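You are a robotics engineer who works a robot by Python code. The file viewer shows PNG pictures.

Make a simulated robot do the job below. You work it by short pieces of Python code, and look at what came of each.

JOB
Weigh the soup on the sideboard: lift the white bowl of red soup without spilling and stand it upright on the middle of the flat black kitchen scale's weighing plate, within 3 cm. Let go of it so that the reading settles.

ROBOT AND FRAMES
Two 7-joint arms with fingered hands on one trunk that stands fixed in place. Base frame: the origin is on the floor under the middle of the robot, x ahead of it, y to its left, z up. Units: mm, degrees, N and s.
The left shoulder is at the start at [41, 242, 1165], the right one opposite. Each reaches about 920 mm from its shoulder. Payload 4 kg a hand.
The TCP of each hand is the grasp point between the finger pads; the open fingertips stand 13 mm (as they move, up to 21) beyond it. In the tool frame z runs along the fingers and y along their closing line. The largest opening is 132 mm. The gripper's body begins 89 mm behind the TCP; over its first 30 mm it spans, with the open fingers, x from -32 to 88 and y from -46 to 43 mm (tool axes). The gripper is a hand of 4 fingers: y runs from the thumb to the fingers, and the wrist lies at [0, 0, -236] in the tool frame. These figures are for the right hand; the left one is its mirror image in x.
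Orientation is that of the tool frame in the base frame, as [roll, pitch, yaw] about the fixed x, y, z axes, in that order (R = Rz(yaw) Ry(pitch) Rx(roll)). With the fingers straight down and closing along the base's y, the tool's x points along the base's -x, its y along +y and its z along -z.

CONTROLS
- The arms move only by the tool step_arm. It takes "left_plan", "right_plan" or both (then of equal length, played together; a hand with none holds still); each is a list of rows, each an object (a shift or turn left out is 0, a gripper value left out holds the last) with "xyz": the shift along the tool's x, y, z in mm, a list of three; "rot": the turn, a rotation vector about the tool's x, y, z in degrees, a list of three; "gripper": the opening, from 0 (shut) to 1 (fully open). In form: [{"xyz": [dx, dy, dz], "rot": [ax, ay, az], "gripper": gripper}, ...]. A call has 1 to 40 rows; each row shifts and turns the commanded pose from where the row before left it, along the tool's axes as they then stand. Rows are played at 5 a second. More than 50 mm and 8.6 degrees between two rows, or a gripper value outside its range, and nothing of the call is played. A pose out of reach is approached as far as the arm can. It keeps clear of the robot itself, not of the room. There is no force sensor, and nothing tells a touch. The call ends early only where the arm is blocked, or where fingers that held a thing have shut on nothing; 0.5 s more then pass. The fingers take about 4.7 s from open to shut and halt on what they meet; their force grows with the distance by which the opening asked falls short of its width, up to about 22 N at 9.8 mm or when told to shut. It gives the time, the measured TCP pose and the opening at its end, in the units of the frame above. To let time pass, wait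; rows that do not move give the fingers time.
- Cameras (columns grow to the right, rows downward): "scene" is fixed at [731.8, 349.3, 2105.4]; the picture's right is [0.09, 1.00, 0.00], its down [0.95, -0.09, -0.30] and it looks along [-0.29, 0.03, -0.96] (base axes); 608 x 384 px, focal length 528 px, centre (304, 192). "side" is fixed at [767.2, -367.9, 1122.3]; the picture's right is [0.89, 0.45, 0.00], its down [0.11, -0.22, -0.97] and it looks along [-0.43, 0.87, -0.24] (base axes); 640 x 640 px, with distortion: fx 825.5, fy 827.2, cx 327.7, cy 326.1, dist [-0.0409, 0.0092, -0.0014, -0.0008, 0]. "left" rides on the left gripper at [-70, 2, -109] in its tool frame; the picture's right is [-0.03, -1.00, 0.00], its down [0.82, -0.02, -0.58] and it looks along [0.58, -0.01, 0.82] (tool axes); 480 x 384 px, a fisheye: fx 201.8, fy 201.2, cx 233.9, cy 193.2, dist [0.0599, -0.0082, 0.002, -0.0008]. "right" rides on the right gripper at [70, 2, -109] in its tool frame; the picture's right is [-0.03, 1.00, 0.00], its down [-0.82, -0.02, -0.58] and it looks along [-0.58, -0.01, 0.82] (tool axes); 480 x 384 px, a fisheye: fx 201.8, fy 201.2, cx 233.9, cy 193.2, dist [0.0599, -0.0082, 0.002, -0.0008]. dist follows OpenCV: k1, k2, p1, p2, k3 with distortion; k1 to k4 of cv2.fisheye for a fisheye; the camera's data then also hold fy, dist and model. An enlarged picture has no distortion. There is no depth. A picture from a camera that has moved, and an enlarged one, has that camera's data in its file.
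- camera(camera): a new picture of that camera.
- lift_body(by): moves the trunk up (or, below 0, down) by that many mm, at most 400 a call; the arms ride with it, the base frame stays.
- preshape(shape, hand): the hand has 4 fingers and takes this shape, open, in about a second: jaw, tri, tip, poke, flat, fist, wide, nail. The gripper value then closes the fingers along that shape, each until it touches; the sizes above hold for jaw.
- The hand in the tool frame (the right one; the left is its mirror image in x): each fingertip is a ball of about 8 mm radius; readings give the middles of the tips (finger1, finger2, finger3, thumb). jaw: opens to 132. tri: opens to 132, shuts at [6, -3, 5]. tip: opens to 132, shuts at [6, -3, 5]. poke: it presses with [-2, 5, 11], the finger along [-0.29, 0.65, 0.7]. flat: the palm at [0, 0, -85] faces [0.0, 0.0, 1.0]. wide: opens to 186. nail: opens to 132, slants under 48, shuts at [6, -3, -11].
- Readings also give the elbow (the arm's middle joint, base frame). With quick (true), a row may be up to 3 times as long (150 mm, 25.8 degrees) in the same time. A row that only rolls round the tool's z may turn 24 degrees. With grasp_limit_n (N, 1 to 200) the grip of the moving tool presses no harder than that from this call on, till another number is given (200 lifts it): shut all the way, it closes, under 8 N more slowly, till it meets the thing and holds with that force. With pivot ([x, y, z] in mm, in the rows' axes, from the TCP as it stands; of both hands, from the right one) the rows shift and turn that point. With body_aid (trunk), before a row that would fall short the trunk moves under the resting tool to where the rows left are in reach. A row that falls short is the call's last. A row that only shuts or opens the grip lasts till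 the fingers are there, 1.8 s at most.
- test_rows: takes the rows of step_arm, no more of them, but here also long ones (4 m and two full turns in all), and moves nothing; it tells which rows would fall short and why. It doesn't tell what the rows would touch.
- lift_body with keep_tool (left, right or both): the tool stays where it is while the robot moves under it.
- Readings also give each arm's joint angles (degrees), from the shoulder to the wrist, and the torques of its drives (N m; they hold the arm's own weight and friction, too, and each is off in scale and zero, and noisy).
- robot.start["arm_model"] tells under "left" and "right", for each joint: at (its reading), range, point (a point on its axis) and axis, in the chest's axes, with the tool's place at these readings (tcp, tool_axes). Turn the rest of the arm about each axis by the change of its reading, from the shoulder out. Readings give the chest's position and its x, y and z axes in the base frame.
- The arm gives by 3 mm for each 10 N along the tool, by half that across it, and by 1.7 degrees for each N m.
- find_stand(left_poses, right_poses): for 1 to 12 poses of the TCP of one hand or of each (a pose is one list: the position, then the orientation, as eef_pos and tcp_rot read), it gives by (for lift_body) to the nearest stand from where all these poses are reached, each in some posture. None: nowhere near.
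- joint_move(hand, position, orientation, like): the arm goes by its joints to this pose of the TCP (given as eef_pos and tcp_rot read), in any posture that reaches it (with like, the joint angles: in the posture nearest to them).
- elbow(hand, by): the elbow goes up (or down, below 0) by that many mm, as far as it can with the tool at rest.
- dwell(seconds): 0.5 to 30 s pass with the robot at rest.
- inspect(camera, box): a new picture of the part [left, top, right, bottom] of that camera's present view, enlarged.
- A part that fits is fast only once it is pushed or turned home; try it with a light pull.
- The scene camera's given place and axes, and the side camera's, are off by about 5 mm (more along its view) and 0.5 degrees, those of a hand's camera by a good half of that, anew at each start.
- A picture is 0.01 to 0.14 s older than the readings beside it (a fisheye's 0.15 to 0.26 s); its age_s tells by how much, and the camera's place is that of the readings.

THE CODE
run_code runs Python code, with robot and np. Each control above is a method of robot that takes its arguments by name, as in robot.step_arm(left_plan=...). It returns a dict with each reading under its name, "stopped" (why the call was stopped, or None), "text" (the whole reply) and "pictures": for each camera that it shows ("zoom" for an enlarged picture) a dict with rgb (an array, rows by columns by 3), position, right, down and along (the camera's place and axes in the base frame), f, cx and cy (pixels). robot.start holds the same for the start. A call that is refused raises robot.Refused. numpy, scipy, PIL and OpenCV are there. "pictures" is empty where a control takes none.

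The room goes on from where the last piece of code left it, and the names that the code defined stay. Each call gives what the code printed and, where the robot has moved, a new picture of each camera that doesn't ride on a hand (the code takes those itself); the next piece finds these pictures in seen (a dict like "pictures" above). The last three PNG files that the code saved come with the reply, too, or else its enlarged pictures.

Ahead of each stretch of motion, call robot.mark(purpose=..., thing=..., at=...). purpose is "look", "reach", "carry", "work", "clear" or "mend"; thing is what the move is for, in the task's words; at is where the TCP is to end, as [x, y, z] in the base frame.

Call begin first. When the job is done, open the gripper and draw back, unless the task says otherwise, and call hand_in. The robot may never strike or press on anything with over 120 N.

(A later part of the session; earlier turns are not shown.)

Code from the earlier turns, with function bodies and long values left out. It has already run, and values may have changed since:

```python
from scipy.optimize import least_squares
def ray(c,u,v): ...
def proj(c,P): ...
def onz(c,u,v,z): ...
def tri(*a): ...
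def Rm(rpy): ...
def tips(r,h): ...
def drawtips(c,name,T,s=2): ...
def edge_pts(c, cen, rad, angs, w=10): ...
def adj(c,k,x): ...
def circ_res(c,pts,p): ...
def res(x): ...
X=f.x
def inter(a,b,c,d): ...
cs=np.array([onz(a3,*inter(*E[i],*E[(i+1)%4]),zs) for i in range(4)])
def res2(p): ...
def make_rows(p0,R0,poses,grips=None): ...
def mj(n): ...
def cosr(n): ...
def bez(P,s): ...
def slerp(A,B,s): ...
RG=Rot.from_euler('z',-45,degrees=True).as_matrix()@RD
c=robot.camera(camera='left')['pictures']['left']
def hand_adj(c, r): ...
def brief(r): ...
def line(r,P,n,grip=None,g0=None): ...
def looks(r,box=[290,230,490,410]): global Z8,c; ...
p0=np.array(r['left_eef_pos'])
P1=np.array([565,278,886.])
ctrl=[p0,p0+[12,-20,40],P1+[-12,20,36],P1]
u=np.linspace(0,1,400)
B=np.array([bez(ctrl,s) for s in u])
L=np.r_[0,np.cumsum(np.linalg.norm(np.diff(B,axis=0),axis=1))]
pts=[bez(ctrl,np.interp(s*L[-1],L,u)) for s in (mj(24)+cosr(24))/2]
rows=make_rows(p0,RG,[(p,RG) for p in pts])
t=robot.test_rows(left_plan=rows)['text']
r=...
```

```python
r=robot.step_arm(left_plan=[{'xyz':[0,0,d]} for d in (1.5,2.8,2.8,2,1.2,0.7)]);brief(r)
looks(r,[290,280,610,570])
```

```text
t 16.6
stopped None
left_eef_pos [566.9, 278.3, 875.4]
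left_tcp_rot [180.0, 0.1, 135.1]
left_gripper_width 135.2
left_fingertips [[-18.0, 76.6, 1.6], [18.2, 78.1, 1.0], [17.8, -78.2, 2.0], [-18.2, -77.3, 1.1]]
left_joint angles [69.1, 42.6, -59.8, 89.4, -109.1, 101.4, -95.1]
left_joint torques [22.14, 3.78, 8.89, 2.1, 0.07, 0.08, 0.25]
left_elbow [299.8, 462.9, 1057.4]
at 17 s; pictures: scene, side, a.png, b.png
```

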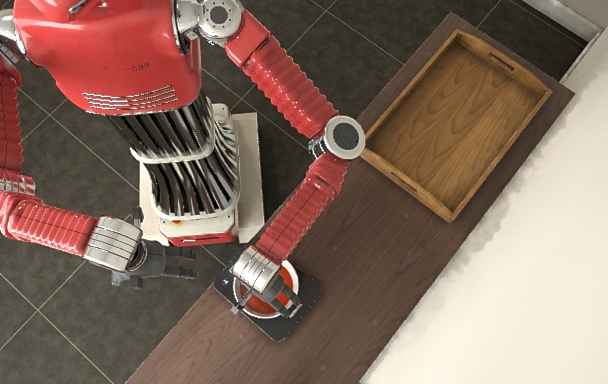

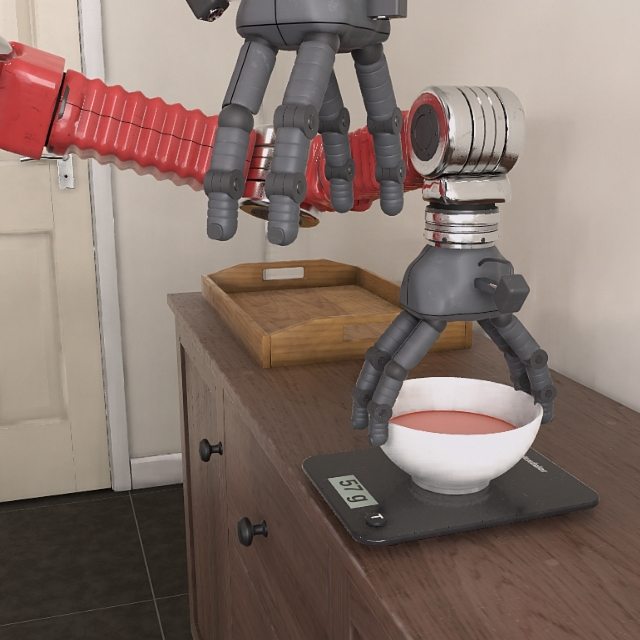

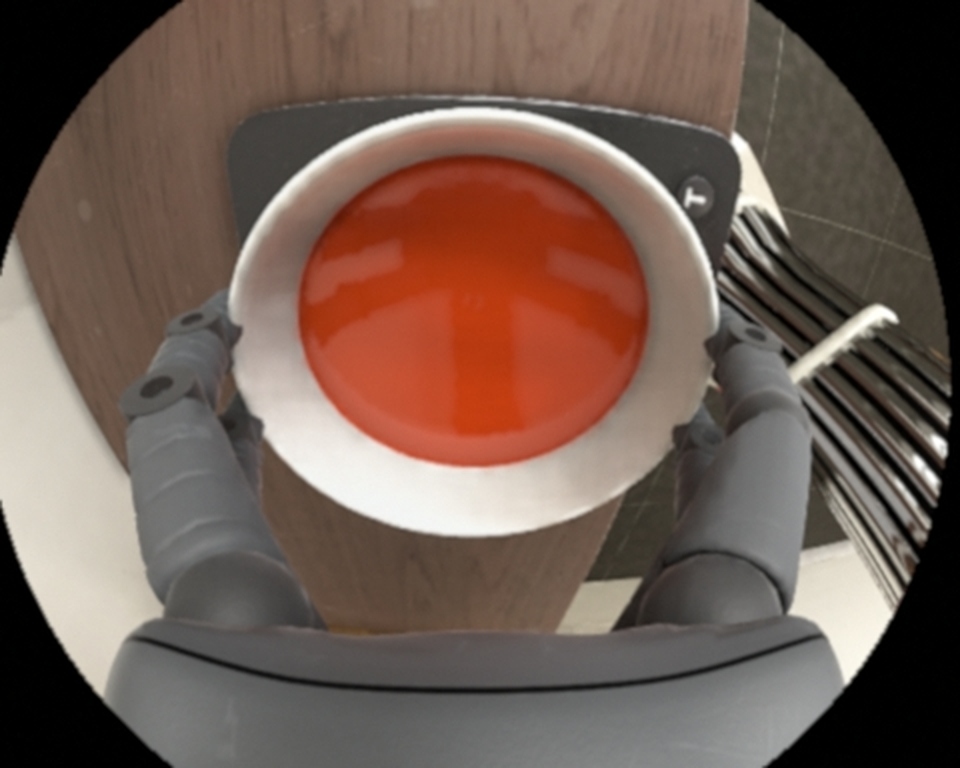

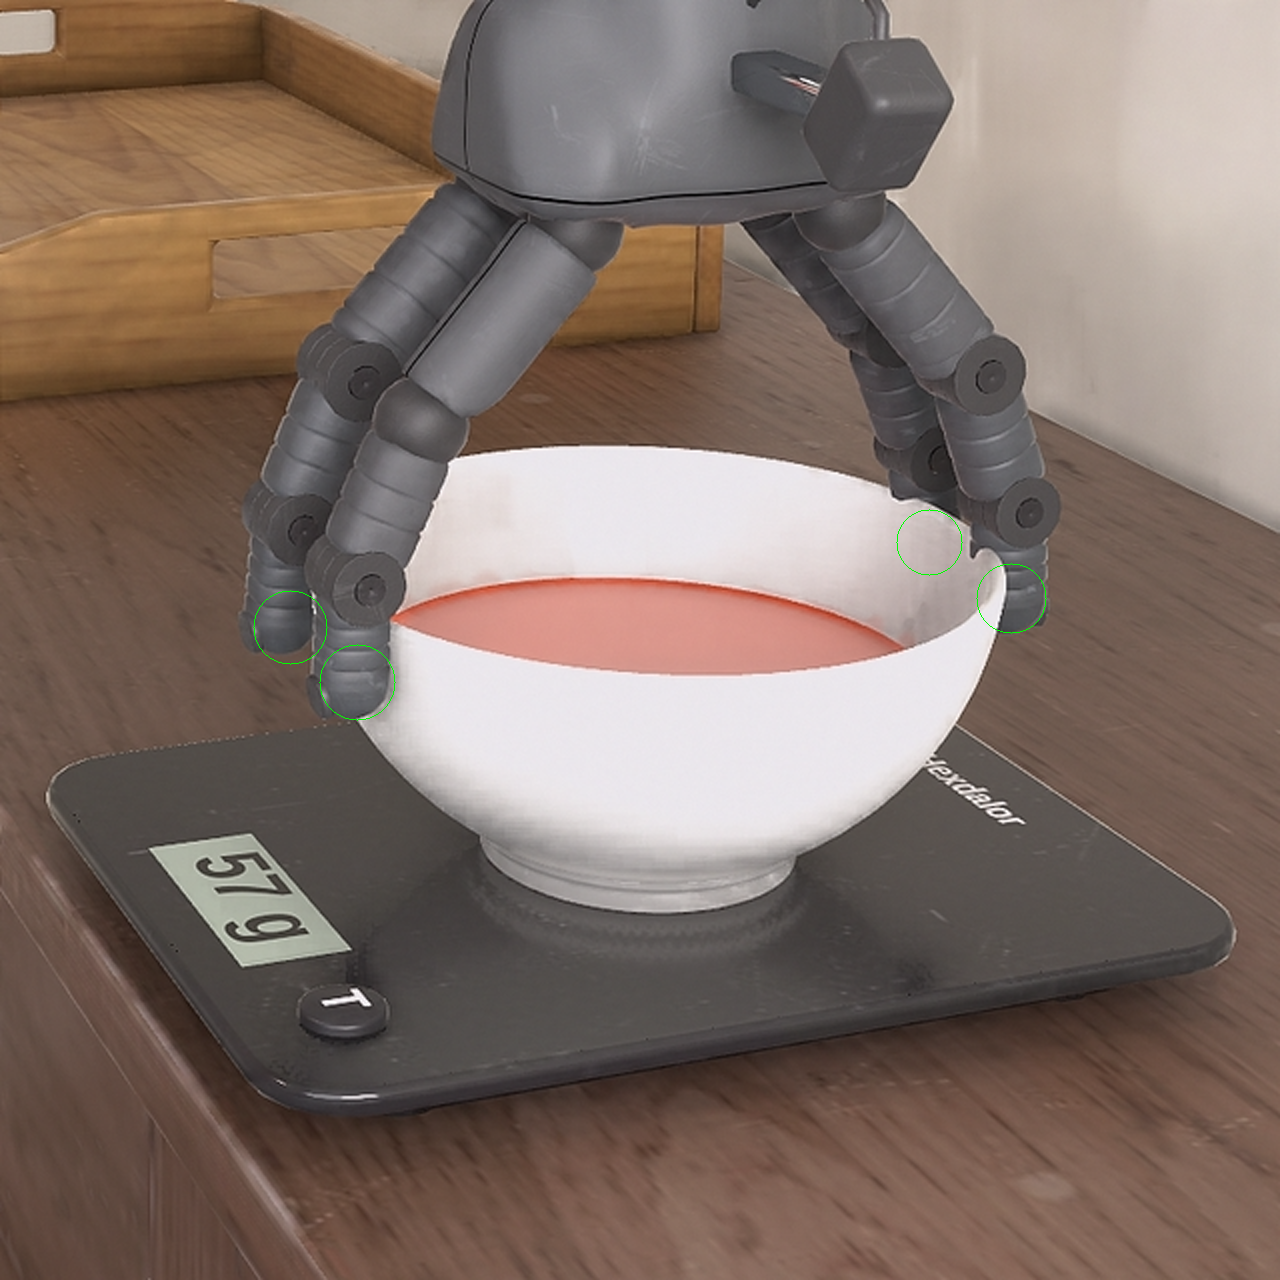

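```python
p0=np.array([565.5,278,874.5]);P1=np.array([515,345,980.])
op=[{'xyz':[0,0,1.0]}]+[{'gripper':w/186} for w in (131,139,147,156,165,174,180)]
ctrl=[p0,p0+[0,0,55],p0+[0,0,85],P1]
up=make_rows(p0,RG,[(bez(ctrl,s),RG) for s in cosr(9)])
t=robot.test_rows(left_plan=op+up)['text'];print(t)
if t.startswith('every row'):
    robot.mark(purpose='clear',thing='white bowl of red soup',at=P1.tolist())
    r=robot.step_arm(left_plan=op);brief(r)
    if r['left_gripper_width']>165 and not r['stopped']:
        r=robot.step_arm(left_plan=up);brief(r)
    looks(r,[290,280,610,570])
```

```text
every row is in reach
left fingertips at the last pose, as now bent (base frame): [[580.0, 386.0, 979.0], [556.0, 413.0, 980.0], [446.0, 302.0, 979.0], [472.0, 278.0, 979.0]]
t 18.9
stopped None
left_eef_pos [564.0, 278.1, 875.0]
left_tcp_rot [180.0, 0.1, 135.1]
left_gripper_width 181.0
left_fingertips [[-17.6, 98.3, -9.6], [17.9, 100.7, -11.7], [18.3, -101.8, -13.6], [-19.0, -97.2, -11.6]]
left_joint angles [68.9, 42.7, -59.8, 89.5, -109.1, 101.2, -95.1]
left_joint torques [19.23, 3.71, 7.24, 1.72, 0.13, -0.02, 0.25]
left_elbow [302.8, 463.6, 1059.1]
t 21.1
stopped None
left_eef_pos [514.0, 344.3, 980.5]
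left_tcp_rot [180.0, 0.1, 135.1]
left_gripper_width 180.2
left_fingertips [[-17.6, 98.3, -9.6], [18.0, 98.8, -9.9], [18.2, -98.9, -9.7], [-19.1, -98.7, -11.2]]
left_joint angles [83.1, 57.7, -65.9, 99.8, -93.8, 105.0, -94.7]
left_joint torques [17.13, 2.58, 7.5, -0.43, 0.16, 0.08, 0.23]
left_elbow [252.6, 524.2, 1135.7]
at 21 s; pictures: scene, side, a.png, b.png
```

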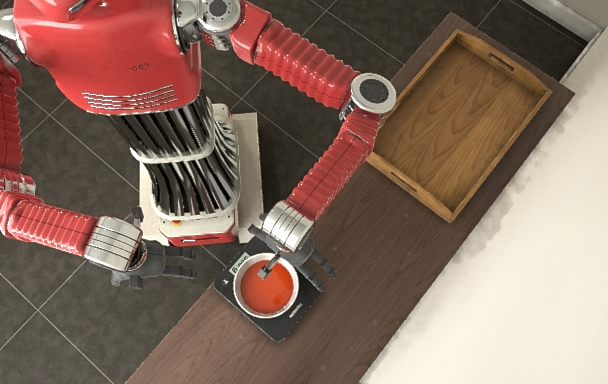

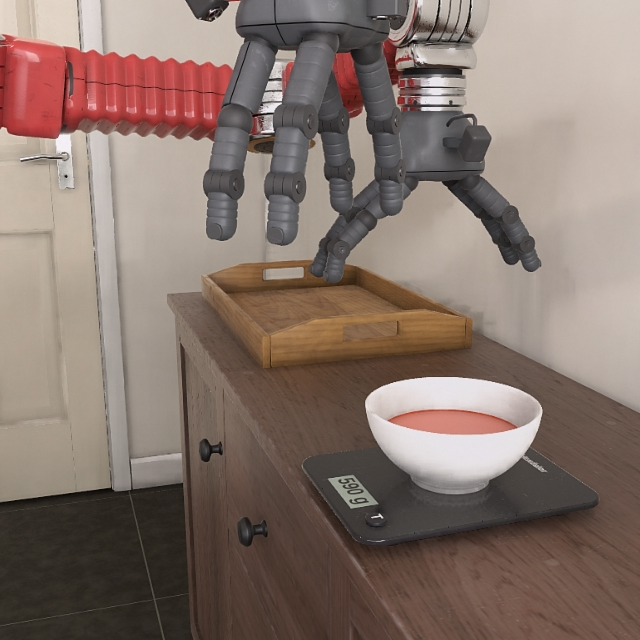

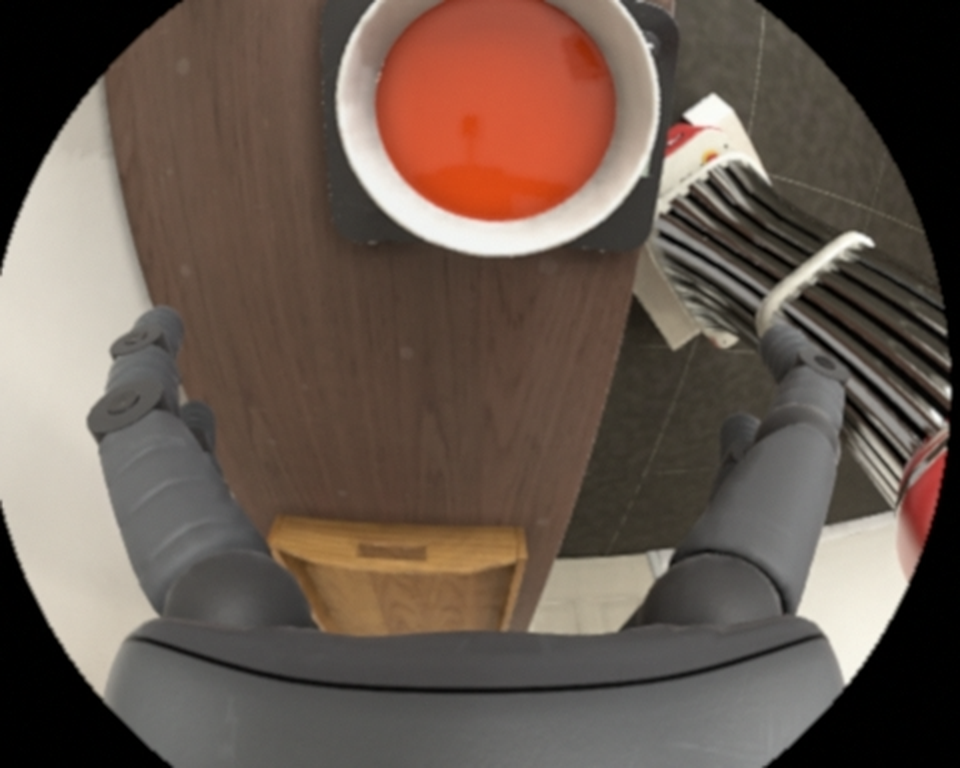

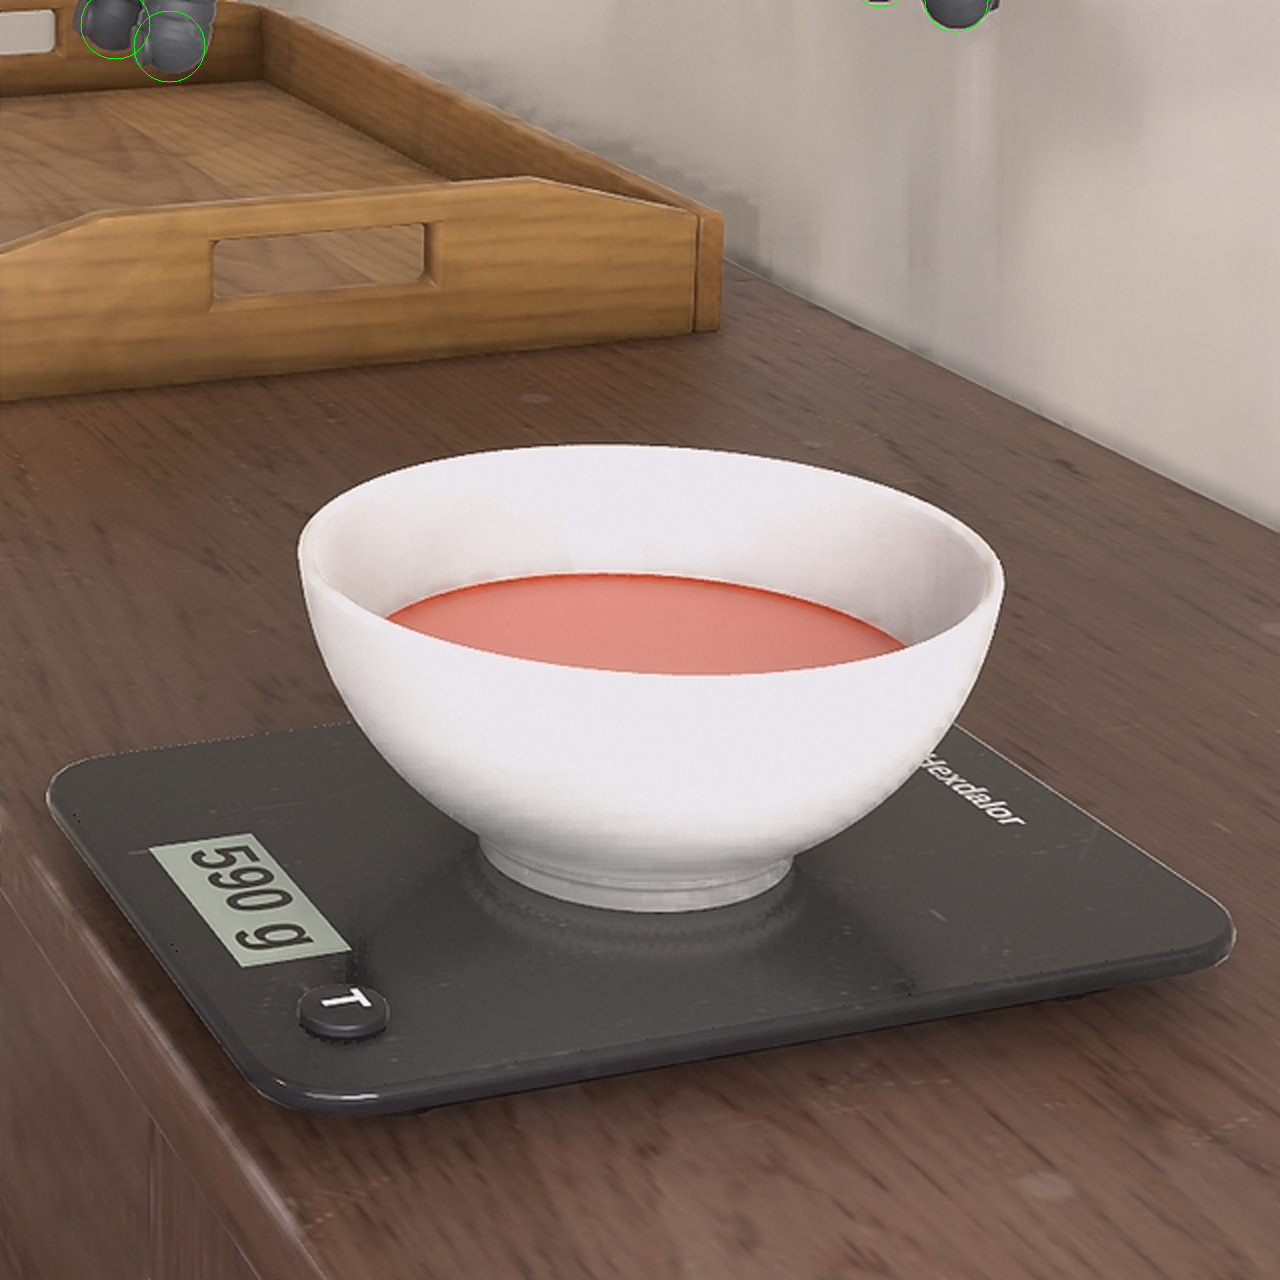

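```python
robot.dwell(seconds=1.5)
Za=robot.inspect(camera='scene',box=[200,225,335,355])['pictures']['zoom']
Zb=robot.inspect(camera='side',box=[290,280,610,570])['pictures']['zoom']
aa=adj(Za,'scene',X);cen=proj(aa,[565,278,888.3])[0]
e=edge_pts(Za,cen,(85,106),[a for a in np.linspace(-0.6,3.4,20)])
g=least_squares(lambda p:circ_res(aa,e,[p[0],p[1],888.3,p[2]]),[565,278,75],loss='soft_l1')
print(g.x,np.abs(g.fun).max(),'offset from plate middle',g.x[:2]-cs.mean(0)[:2])
```

```text
[563.6  276.53  74.84] 0.5503442024572224 offset from plate middle [3.15 1.15]
at 23 s; pictures: scene, side, 045_zoom.png, 046_zoom.png
```

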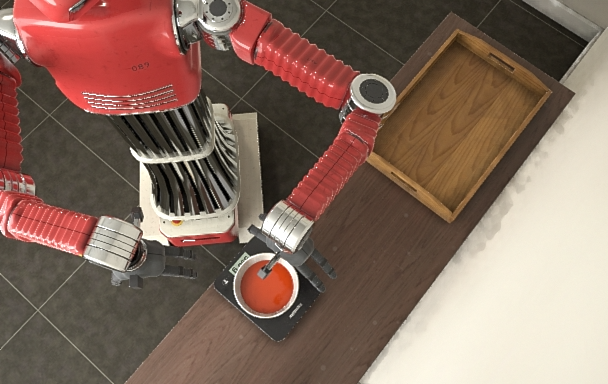

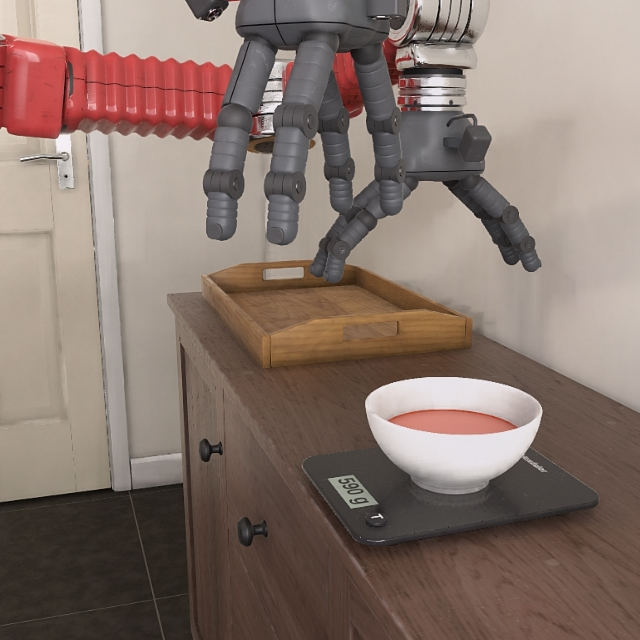

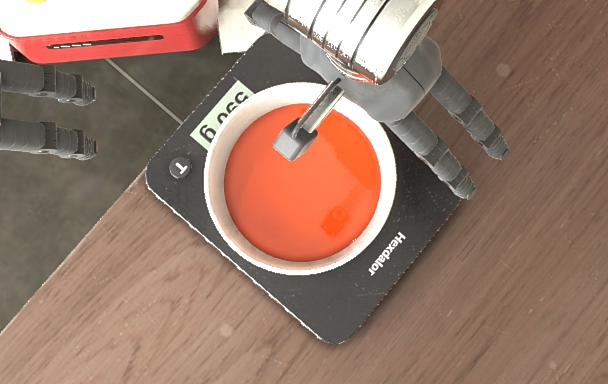

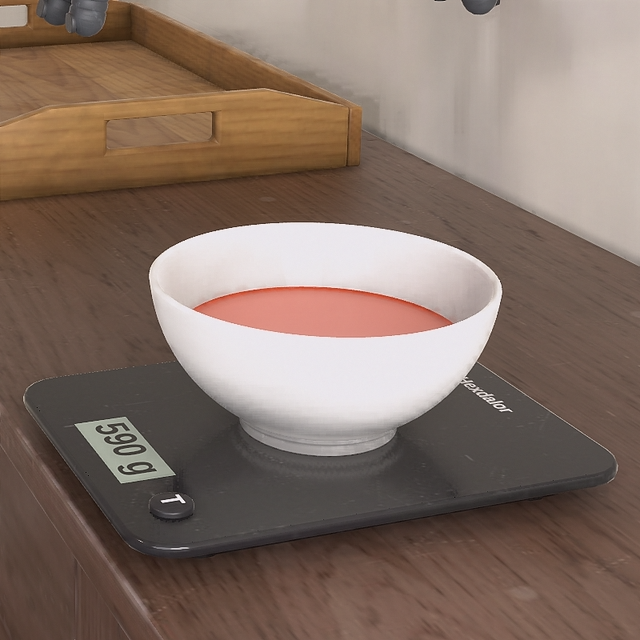

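Request:
hand_in()

```text
Handed in.
```

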